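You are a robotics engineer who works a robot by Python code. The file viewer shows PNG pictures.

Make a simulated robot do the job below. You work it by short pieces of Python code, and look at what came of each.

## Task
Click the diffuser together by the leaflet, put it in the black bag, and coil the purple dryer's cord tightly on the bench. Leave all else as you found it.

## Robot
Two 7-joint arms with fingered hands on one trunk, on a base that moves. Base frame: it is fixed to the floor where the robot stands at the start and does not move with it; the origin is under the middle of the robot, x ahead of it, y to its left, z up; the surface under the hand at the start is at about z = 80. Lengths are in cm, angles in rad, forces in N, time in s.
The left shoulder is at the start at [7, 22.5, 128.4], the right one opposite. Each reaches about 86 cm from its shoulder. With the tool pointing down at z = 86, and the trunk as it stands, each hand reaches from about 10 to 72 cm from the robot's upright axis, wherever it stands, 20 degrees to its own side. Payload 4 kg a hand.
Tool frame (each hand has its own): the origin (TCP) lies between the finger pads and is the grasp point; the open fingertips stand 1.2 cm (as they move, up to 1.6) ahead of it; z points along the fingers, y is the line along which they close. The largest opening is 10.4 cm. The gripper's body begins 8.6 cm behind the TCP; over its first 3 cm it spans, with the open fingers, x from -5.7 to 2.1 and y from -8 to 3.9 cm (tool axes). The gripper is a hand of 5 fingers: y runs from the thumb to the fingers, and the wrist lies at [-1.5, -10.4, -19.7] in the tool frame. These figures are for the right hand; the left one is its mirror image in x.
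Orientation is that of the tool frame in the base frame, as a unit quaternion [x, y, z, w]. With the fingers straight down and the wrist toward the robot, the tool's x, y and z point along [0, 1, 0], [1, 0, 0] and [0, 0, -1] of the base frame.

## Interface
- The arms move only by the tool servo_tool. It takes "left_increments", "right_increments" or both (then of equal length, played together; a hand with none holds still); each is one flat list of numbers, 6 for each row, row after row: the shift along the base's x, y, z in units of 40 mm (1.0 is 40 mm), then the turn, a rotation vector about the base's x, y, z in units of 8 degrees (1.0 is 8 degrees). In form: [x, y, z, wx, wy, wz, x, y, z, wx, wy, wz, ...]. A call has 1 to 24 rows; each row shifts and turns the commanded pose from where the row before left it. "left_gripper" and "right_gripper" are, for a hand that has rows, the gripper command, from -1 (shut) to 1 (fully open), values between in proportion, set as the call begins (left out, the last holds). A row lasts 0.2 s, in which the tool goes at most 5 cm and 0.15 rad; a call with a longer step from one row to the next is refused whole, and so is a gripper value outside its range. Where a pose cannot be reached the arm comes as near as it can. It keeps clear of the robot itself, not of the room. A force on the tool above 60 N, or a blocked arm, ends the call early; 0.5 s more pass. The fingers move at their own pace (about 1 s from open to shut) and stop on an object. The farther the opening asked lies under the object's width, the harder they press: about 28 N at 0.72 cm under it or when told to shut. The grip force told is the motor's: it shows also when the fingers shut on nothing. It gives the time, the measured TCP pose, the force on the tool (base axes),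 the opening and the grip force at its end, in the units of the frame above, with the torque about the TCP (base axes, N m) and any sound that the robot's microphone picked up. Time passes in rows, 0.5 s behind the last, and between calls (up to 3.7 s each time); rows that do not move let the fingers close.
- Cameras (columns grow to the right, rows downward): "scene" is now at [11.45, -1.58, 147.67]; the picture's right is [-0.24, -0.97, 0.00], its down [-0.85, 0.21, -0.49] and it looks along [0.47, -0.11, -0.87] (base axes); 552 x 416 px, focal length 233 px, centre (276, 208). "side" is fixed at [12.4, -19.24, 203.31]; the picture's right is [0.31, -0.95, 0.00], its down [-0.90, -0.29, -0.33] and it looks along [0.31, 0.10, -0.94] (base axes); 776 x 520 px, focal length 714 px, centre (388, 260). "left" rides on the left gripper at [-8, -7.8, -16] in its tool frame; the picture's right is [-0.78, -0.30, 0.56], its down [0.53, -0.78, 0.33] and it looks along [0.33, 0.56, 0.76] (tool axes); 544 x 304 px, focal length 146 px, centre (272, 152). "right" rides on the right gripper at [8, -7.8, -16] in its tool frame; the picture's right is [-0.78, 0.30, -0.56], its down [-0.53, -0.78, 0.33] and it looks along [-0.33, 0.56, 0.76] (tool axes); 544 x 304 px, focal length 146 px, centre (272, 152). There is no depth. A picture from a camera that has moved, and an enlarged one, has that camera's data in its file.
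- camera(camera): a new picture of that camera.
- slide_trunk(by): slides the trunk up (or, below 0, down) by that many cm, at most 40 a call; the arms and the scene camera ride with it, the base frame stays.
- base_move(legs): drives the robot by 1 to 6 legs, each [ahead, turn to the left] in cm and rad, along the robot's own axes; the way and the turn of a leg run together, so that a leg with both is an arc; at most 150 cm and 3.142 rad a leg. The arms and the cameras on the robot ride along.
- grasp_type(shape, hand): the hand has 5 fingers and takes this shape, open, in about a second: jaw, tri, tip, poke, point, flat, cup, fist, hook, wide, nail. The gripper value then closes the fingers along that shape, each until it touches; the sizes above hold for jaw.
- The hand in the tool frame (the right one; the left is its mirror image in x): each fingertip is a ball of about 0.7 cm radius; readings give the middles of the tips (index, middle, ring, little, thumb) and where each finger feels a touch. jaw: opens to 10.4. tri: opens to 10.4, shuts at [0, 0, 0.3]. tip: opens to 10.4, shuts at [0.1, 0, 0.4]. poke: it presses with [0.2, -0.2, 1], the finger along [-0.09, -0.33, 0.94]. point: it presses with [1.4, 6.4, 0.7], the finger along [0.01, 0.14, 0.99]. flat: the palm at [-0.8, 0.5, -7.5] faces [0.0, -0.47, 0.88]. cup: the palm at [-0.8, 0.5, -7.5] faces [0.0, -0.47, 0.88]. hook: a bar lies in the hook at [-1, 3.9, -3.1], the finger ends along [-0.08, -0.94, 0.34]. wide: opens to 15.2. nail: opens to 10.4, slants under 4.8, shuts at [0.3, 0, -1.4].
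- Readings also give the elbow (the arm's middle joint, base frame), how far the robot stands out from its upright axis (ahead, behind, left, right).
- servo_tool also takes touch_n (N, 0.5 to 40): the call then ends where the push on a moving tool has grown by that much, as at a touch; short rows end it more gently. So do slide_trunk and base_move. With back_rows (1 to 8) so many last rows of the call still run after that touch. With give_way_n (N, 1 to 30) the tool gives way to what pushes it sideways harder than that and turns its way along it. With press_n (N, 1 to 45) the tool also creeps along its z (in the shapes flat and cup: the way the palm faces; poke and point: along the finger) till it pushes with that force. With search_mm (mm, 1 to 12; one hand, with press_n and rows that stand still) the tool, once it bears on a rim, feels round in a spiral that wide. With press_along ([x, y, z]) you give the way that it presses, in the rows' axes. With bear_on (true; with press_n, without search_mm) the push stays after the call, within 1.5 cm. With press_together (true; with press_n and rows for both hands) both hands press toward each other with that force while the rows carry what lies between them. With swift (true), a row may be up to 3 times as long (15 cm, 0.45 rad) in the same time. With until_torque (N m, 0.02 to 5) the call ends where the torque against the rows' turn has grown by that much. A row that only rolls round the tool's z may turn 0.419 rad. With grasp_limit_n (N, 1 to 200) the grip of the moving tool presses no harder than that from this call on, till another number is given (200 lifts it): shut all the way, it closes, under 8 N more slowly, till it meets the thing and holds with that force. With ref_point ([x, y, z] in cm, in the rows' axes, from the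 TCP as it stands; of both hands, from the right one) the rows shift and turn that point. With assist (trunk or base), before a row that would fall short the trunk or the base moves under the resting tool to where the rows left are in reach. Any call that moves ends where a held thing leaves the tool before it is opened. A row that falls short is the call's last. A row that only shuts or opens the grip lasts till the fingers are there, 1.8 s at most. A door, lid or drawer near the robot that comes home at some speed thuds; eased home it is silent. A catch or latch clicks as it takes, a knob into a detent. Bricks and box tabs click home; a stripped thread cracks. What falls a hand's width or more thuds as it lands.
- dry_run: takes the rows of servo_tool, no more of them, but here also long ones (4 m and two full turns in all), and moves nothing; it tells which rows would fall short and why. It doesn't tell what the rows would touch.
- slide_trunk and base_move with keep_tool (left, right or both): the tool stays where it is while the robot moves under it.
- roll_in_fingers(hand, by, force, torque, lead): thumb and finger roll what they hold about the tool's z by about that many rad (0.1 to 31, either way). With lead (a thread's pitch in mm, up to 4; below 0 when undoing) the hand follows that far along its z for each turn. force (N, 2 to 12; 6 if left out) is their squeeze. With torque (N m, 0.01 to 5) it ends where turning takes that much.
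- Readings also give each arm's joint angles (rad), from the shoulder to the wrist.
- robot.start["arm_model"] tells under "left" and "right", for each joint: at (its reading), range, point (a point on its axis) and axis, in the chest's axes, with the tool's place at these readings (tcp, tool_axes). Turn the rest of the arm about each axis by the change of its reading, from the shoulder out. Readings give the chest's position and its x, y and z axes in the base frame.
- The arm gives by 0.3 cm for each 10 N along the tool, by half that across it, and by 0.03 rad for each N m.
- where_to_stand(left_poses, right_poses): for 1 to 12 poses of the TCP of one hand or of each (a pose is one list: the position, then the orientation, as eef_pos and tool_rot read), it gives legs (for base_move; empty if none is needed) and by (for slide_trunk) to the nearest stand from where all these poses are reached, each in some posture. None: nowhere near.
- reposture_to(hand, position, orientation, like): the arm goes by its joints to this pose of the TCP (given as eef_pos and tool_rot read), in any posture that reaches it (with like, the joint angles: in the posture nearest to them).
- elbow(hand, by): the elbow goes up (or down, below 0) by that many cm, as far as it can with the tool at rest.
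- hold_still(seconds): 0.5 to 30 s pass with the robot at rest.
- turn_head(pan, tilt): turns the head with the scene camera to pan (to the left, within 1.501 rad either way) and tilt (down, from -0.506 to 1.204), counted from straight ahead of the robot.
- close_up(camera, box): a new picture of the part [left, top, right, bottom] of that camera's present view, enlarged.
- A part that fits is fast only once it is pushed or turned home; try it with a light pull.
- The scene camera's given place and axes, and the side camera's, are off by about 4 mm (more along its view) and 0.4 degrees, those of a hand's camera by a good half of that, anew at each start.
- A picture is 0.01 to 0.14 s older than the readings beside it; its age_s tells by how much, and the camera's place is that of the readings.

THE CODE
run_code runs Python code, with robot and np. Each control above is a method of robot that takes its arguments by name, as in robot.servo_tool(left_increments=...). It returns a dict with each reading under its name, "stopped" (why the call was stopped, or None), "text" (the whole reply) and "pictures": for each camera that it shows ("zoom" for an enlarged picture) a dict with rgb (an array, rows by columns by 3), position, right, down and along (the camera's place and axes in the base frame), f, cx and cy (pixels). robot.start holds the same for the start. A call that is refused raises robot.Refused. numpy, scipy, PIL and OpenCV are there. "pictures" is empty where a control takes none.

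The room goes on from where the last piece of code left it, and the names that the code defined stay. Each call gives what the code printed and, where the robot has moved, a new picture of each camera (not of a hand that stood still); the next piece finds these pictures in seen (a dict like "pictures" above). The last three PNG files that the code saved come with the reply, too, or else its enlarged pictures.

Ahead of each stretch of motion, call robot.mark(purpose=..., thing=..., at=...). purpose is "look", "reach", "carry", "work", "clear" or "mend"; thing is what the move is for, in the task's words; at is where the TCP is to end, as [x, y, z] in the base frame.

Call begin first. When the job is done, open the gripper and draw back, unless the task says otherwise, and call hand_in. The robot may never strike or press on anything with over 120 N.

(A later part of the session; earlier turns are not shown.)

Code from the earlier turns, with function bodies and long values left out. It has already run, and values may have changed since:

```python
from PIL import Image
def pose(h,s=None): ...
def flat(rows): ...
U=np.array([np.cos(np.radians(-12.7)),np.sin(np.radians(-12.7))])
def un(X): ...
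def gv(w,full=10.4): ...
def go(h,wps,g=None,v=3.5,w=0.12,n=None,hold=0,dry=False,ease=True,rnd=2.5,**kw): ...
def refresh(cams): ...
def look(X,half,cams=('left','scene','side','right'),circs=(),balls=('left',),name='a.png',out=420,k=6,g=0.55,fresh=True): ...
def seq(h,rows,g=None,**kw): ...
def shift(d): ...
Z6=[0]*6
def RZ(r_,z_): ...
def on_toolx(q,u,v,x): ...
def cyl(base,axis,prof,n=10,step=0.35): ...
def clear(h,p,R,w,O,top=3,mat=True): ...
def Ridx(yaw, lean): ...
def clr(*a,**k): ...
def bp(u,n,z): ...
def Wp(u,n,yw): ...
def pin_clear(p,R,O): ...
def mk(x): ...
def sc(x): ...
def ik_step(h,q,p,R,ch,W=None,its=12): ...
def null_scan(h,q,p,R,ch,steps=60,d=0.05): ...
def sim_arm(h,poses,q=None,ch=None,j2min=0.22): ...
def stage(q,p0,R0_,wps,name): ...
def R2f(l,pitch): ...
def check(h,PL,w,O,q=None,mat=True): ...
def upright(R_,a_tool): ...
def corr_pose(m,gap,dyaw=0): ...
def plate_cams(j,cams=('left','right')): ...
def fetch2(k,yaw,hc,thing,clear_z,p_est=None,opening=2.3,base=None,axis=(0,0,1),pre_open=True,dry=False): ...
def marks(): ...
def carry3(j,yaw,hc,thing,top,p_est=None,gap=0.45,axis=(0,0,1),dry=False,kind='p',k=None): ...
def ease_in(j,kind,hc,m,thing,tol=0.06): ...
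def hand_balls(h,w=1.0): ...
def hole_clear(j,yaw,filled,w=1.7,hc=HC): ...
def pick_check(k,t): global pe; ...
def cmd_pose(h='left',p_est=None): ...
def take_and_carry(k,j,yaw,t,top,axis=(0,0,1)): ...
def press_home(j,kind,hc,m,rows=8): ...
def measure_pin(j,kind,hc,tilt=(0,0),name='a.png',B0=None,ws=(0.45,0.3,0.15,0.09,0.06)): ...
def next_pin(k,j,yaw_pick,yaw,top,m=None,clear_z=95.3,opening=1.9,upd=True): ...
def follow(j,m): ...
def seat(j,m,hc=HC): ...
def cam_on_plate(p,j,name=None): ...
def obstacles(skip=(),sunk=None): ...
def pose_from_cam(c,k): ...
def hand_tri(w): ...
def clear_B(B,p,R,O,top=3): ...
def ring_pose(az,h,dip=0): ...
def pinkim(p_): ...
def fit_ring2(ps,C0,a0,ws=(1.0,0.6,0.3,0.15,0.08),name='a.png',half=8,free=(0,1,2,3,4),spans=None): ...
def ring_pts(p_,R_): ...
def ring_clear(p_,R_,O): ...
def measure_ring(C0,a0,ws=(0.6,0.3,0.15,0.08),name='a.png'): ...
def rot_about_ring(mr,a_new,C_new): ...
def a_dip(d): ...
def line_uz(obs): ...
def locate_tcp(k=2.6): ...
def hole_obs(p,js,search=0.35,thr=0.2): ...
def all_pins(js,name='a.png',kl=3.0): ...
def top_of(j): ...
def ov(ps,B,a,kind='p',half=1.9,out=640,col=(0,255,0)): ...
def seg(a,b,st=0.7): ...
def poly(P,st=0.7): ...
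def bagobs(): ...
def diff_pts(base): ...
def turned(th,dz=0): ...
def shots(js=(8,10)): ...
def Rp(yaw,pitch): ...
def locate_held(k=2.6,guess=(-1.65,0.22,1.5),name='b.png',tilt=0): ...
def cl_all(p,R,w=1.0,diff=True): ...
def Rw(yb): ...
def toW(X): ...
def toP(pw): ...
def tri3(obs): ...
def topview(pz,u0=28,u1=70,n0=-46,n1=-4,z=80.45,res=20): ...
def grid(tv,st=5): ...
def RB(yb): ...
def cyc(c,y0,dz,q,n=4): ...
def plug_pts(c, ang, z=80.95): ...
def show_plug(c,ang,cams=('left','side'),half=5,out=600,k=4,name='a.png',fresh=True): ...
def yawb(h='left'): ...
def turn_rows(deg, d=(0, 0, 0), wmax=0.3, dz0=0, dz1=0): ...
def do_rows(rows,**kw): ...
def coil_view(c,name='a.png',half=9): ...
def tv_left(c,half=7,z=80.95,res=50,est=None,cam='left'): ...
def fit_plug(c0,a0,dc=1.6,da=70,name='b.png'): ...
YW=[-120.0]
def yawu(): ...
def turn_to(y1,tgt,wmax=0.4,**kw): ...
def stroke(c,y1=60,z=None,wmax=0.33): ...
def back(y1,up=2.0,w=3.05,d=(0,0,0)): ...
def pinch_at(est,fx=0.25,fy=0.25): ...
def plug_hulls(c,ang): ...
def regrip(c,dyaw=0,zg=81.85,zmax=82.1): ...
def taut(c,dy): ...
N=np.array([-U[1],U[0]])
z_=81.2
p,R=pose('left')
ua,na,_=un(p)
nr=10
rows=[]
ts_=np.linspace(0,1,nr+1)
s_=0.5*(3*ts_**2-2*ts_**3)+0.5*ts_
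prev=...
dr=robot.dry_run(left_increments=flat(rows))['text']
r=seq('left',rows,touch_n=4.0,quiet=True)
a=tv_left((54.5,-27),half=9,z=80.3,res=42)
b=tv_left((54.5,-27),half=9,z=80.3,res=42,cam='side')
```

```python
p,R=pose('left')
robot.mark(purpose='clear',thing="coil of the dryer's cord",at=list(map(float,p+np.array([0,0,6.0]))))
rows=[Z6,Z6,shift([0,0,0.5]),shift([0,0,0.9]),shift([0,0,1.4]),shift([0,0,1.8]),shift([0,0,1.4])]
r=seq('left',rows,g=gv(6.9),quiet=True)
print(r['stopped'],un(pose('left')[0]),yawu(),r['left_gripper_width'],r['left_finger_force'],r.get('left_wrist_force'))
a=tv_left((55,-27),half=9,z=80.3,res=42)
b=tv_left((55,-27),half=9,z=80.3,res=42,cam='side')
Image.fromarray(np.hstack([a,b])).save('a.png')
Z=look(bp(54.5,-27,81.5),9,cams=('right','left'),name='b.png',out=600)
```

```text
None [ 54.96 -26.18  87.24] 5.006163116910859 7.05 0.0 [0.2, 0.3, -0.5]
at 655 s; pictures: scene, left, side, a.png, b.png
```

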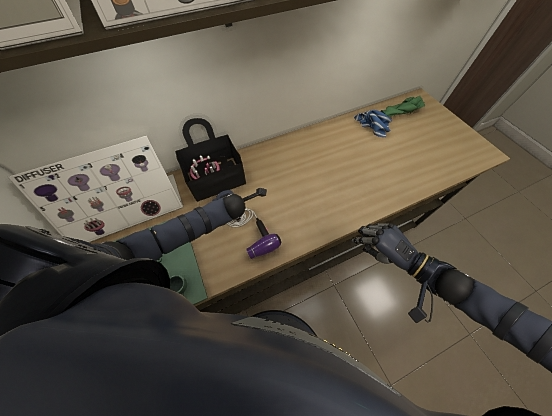

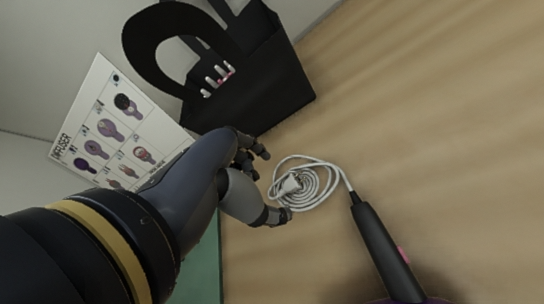

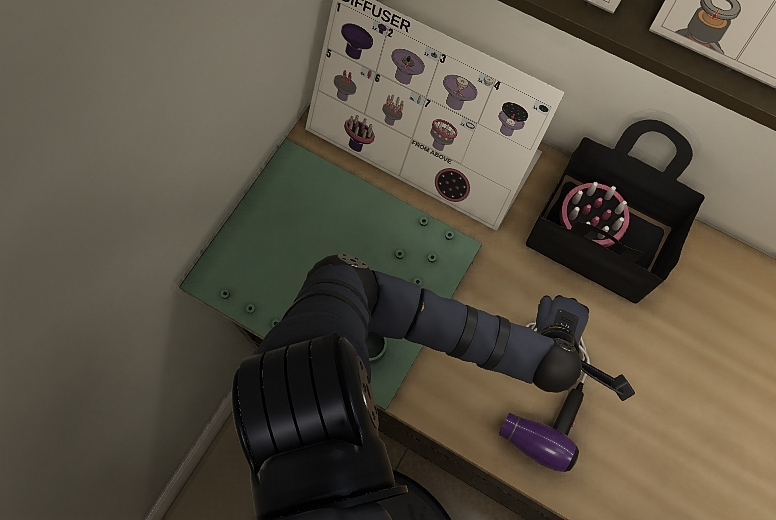

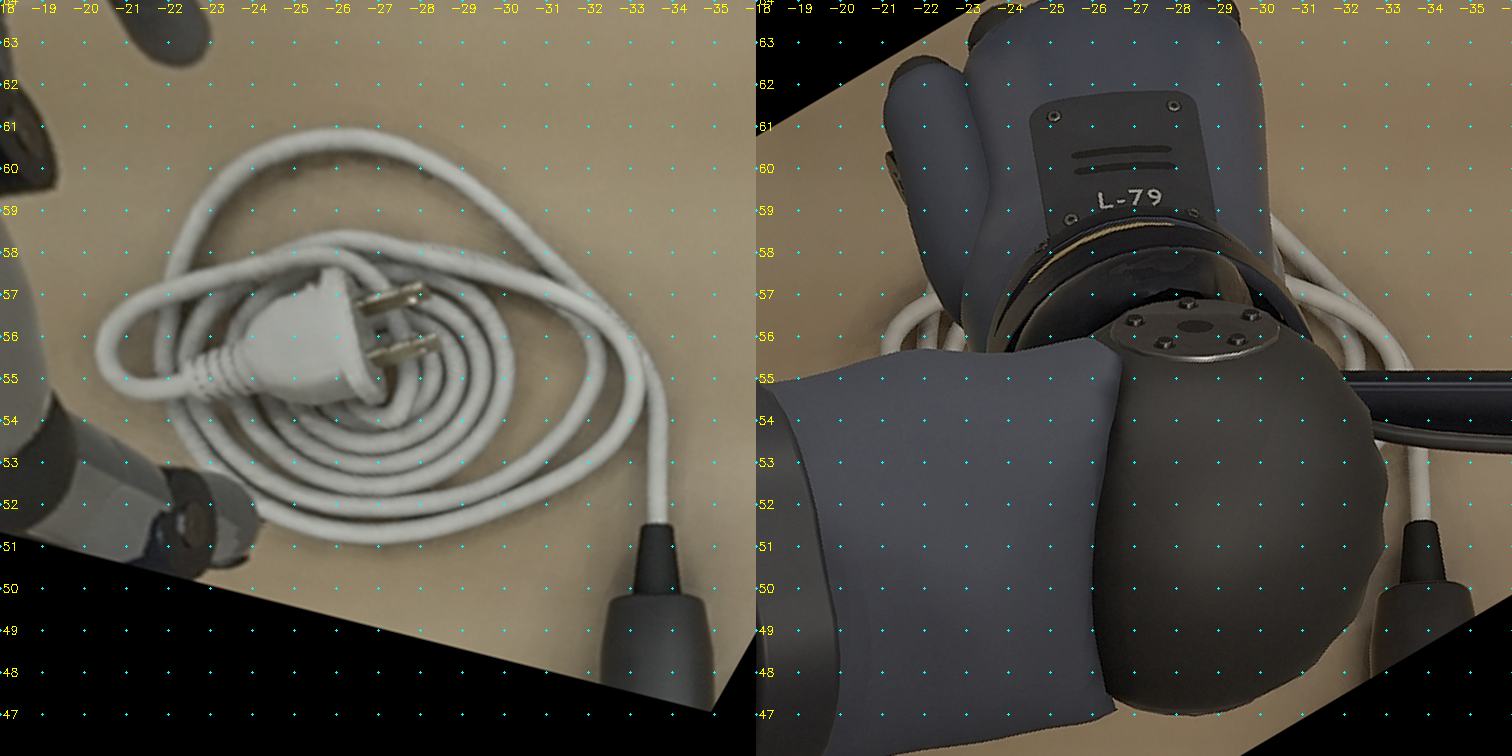

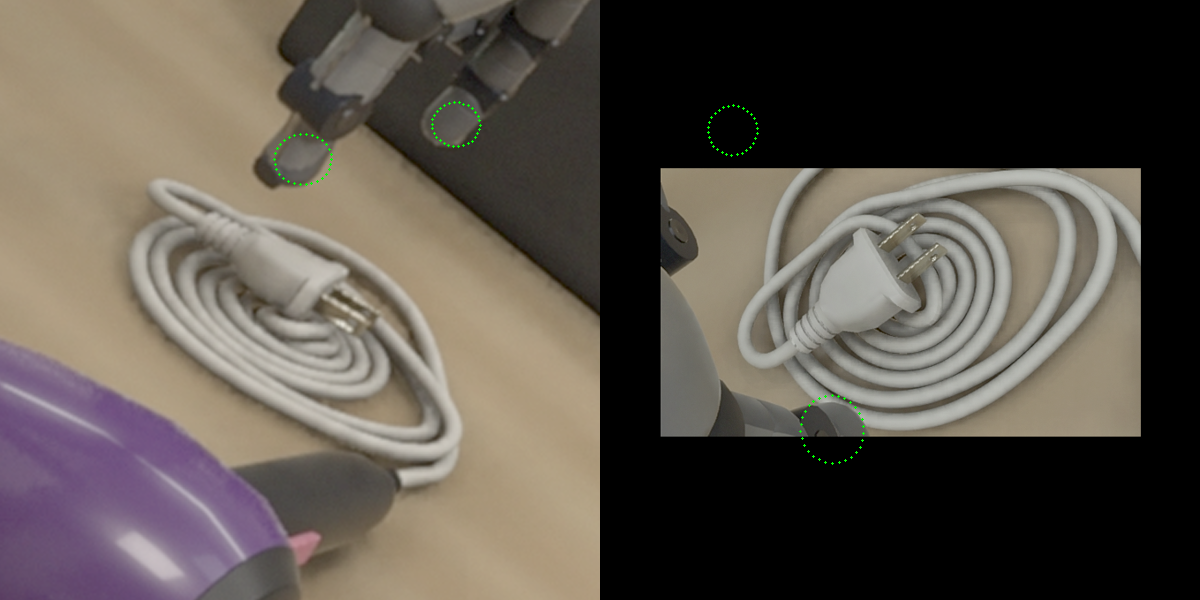

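```python
tgt=bp(40,-12,103); Rt=RB(-10)
p,R=pose('left')
wps=[(bp(51,-23,96),RB(0)),(tgt,Rt)]
d=go('left',wps,dry=True)
print([cl_all(w[0],w[1],w=10.4,diff=False) for w in wps])
if 'every row is in reach' in d['text']:
    robot.mark(purpose='clear',thing="coil of the dryer's cord",at=list(map(float,tgt)))
    r=go('left',wps,g=1.0,grasp_limit_n=200,quiet=True)
    print(r['stopped'],un(pose('left')[0]),r['left_gripper_width'],r['left_elbow'],r['left_joint angles'])
    r=robot.grasp_type(shape='jaw',hand='right'); print(r['stopped'],r['right_gripper_width'],r['right_eef_pos'])
```

```text
10 left hand would fall short: row 10 (row 10: joint 4 at its end (1 is at the shoulder); short by 0.3 cm and 0.0 rad; the last pose is in reach with the trunk moved by -45.0 cm; with assist the robot looks for a place from which the rows are in reach)
left fingertips at the last pose, as now bent (base frame): [[40.1, -22.2, 102.6], [36.2, -19.7, 107.8], [36.6, -18.0, 108.5], [36.9, -17.0, 109.2], [32.4, -19.0, 102.7]]
[{'bagwall': 12.2, 'hfront': 11.4, 'hback': 29.1, 'leaflet': 22.6, 'shelf': 30.0}, {'bagwall': 24.6, 'hfront': 22.9, 'hback': 41.3, 'leaflet': 30.8, 'shelf': 34.7}]
at 655 s; pictures: scene, side
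```

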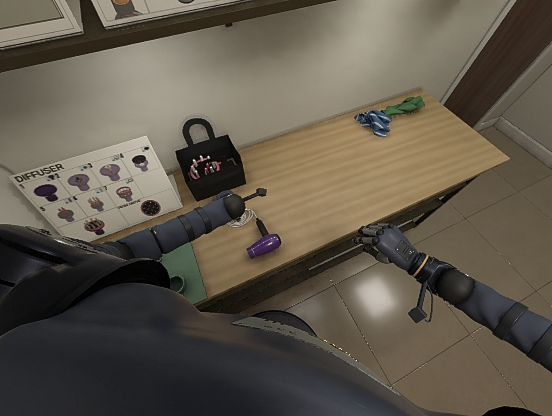

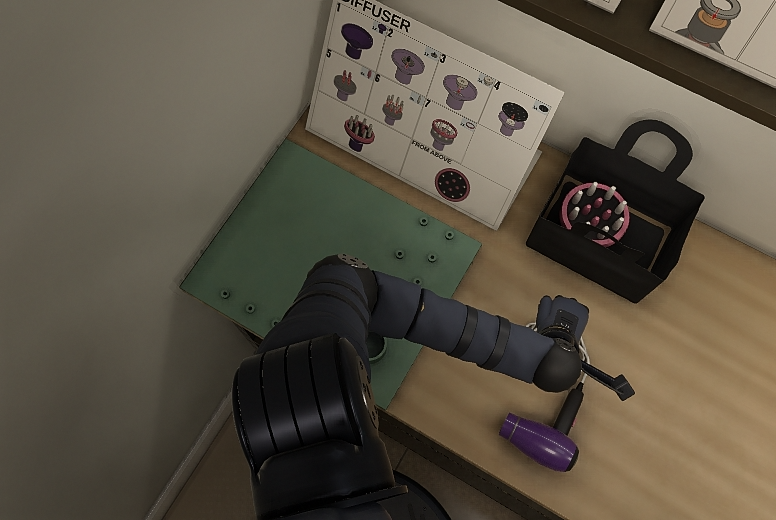

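```python
tgt=bp(44,-13,99); Rt=RB(-10)
wps=[(bp(52,-23,94.5),RB(0)),(tgt,Rt)]
d=go('left',wps,dry=True)
if 'every row is in reach' in d['text']:
    robot.mark(purpose='clear',thing="coil of the dryer's cord",at=list(map(float,tgt)))
    r=go('left',wps,g=1.0,grasp_limit_n=200,quiet=True)
    print(r['stopped'],un(pose('left')[0]),r['left_gripper_width'],r['left_elbow'],r['left_joint angles'])
    r=robot.grasp_type(shape='jaw',hand='right'); print(r['stopped'],r['right_gripper_width'],r['right_eef_pos'])
    refresh(['side','scene','left','right'])
    a=tv_left((50,-27),half=16,z=80.3,res=24,cam='side')
    Image.fromarray(a).save('a.png')
    Z=look(bp(77,-21.5,92),13,cams=('side','scene'),name='b.png',out=700,k=4)
```

```text
8 every row is in reach
left fingertips at the last pose, as now bent (base frame): [[43.8, -24.1, 98.6], [39.9, -21.6, 103.8], [40.3, -19.9, 104.5], [40.6, -18.8, 105.2], [36.1, -20.8, 98.7]]
None [ 44.06 -13.24  98.93] 9.31 [41.18, 9.34, 130.98] [-0.429, 1.18, -0.56, 2.328, -0.124, -1.311, 1.808]
None 9.66 [9.64, -55.35, 105.98]
at 660 s; pictures: scene, right, left, side, a.png, b.png
```

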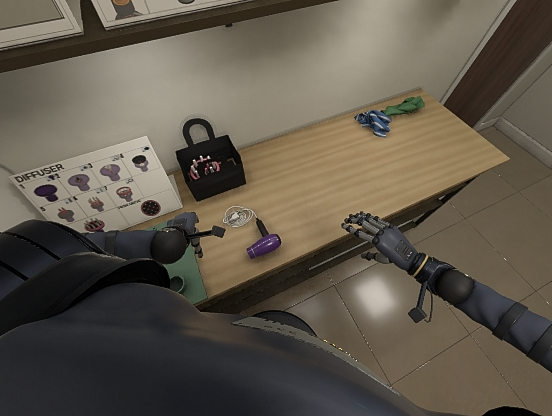

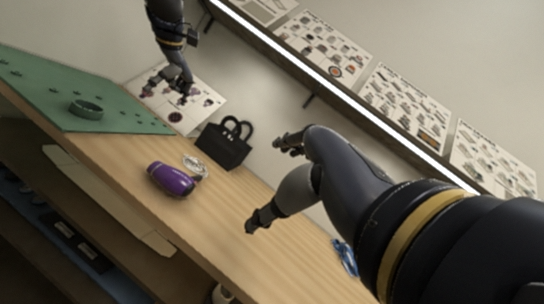

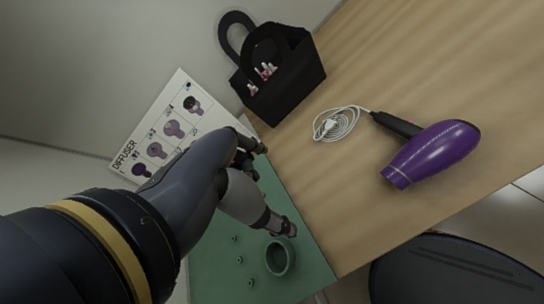

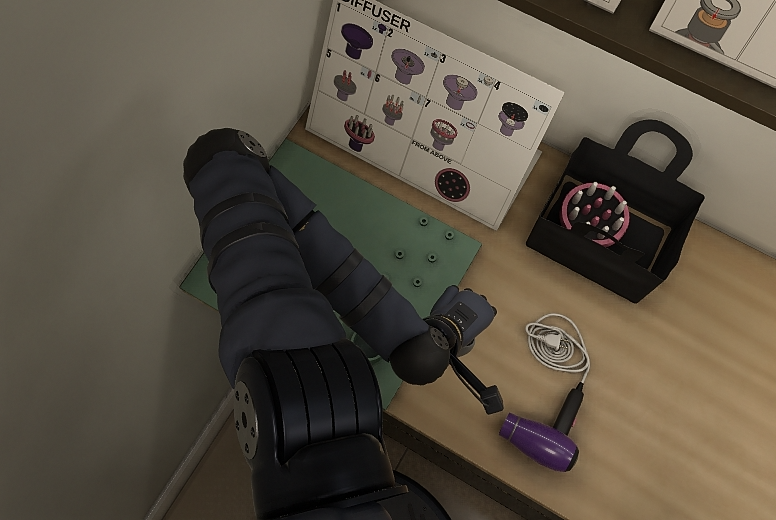

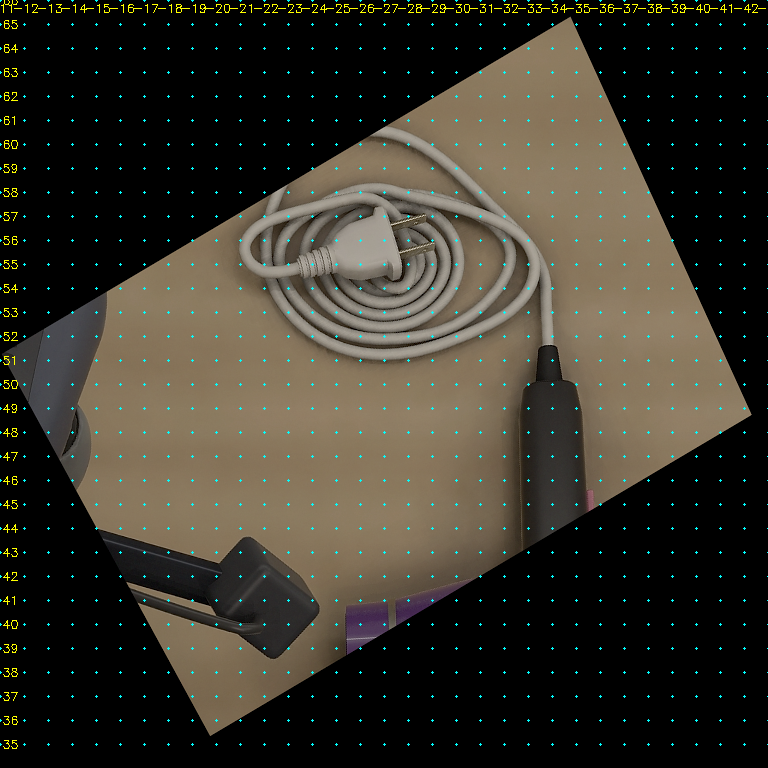

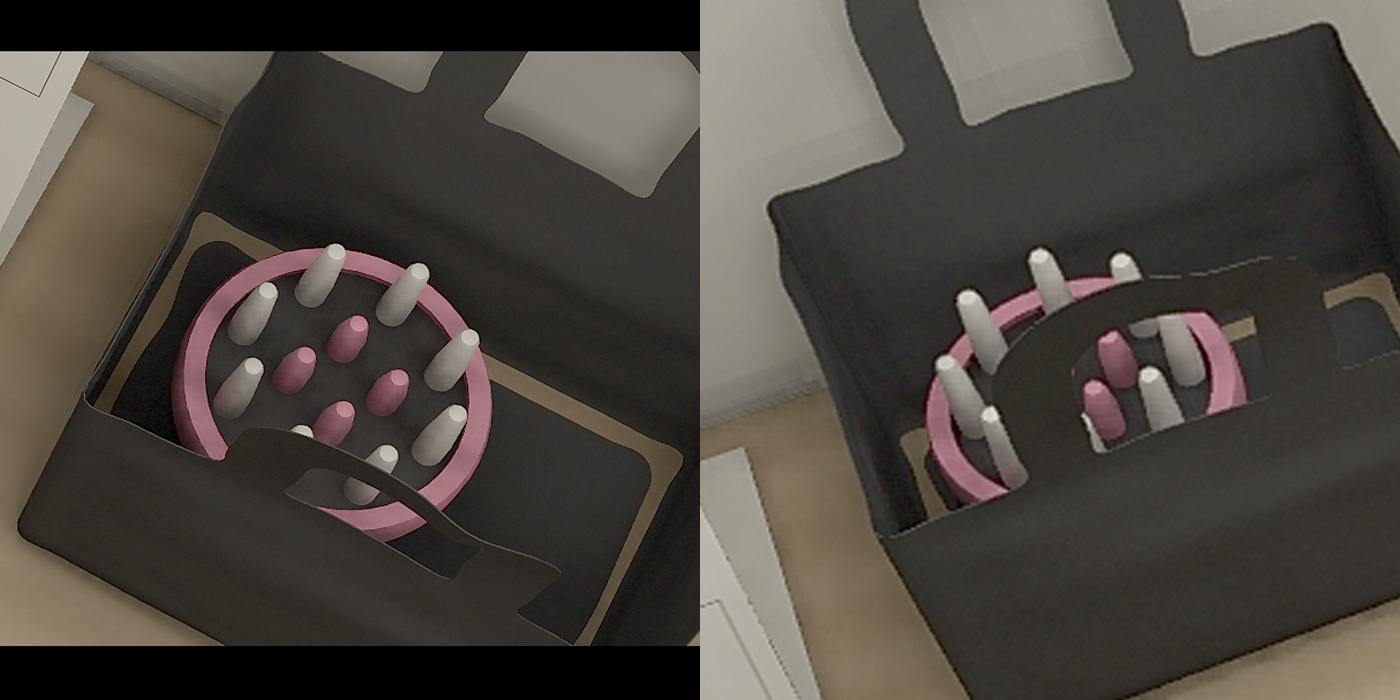

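Request:
hand_in()

```text
Handed in.
```

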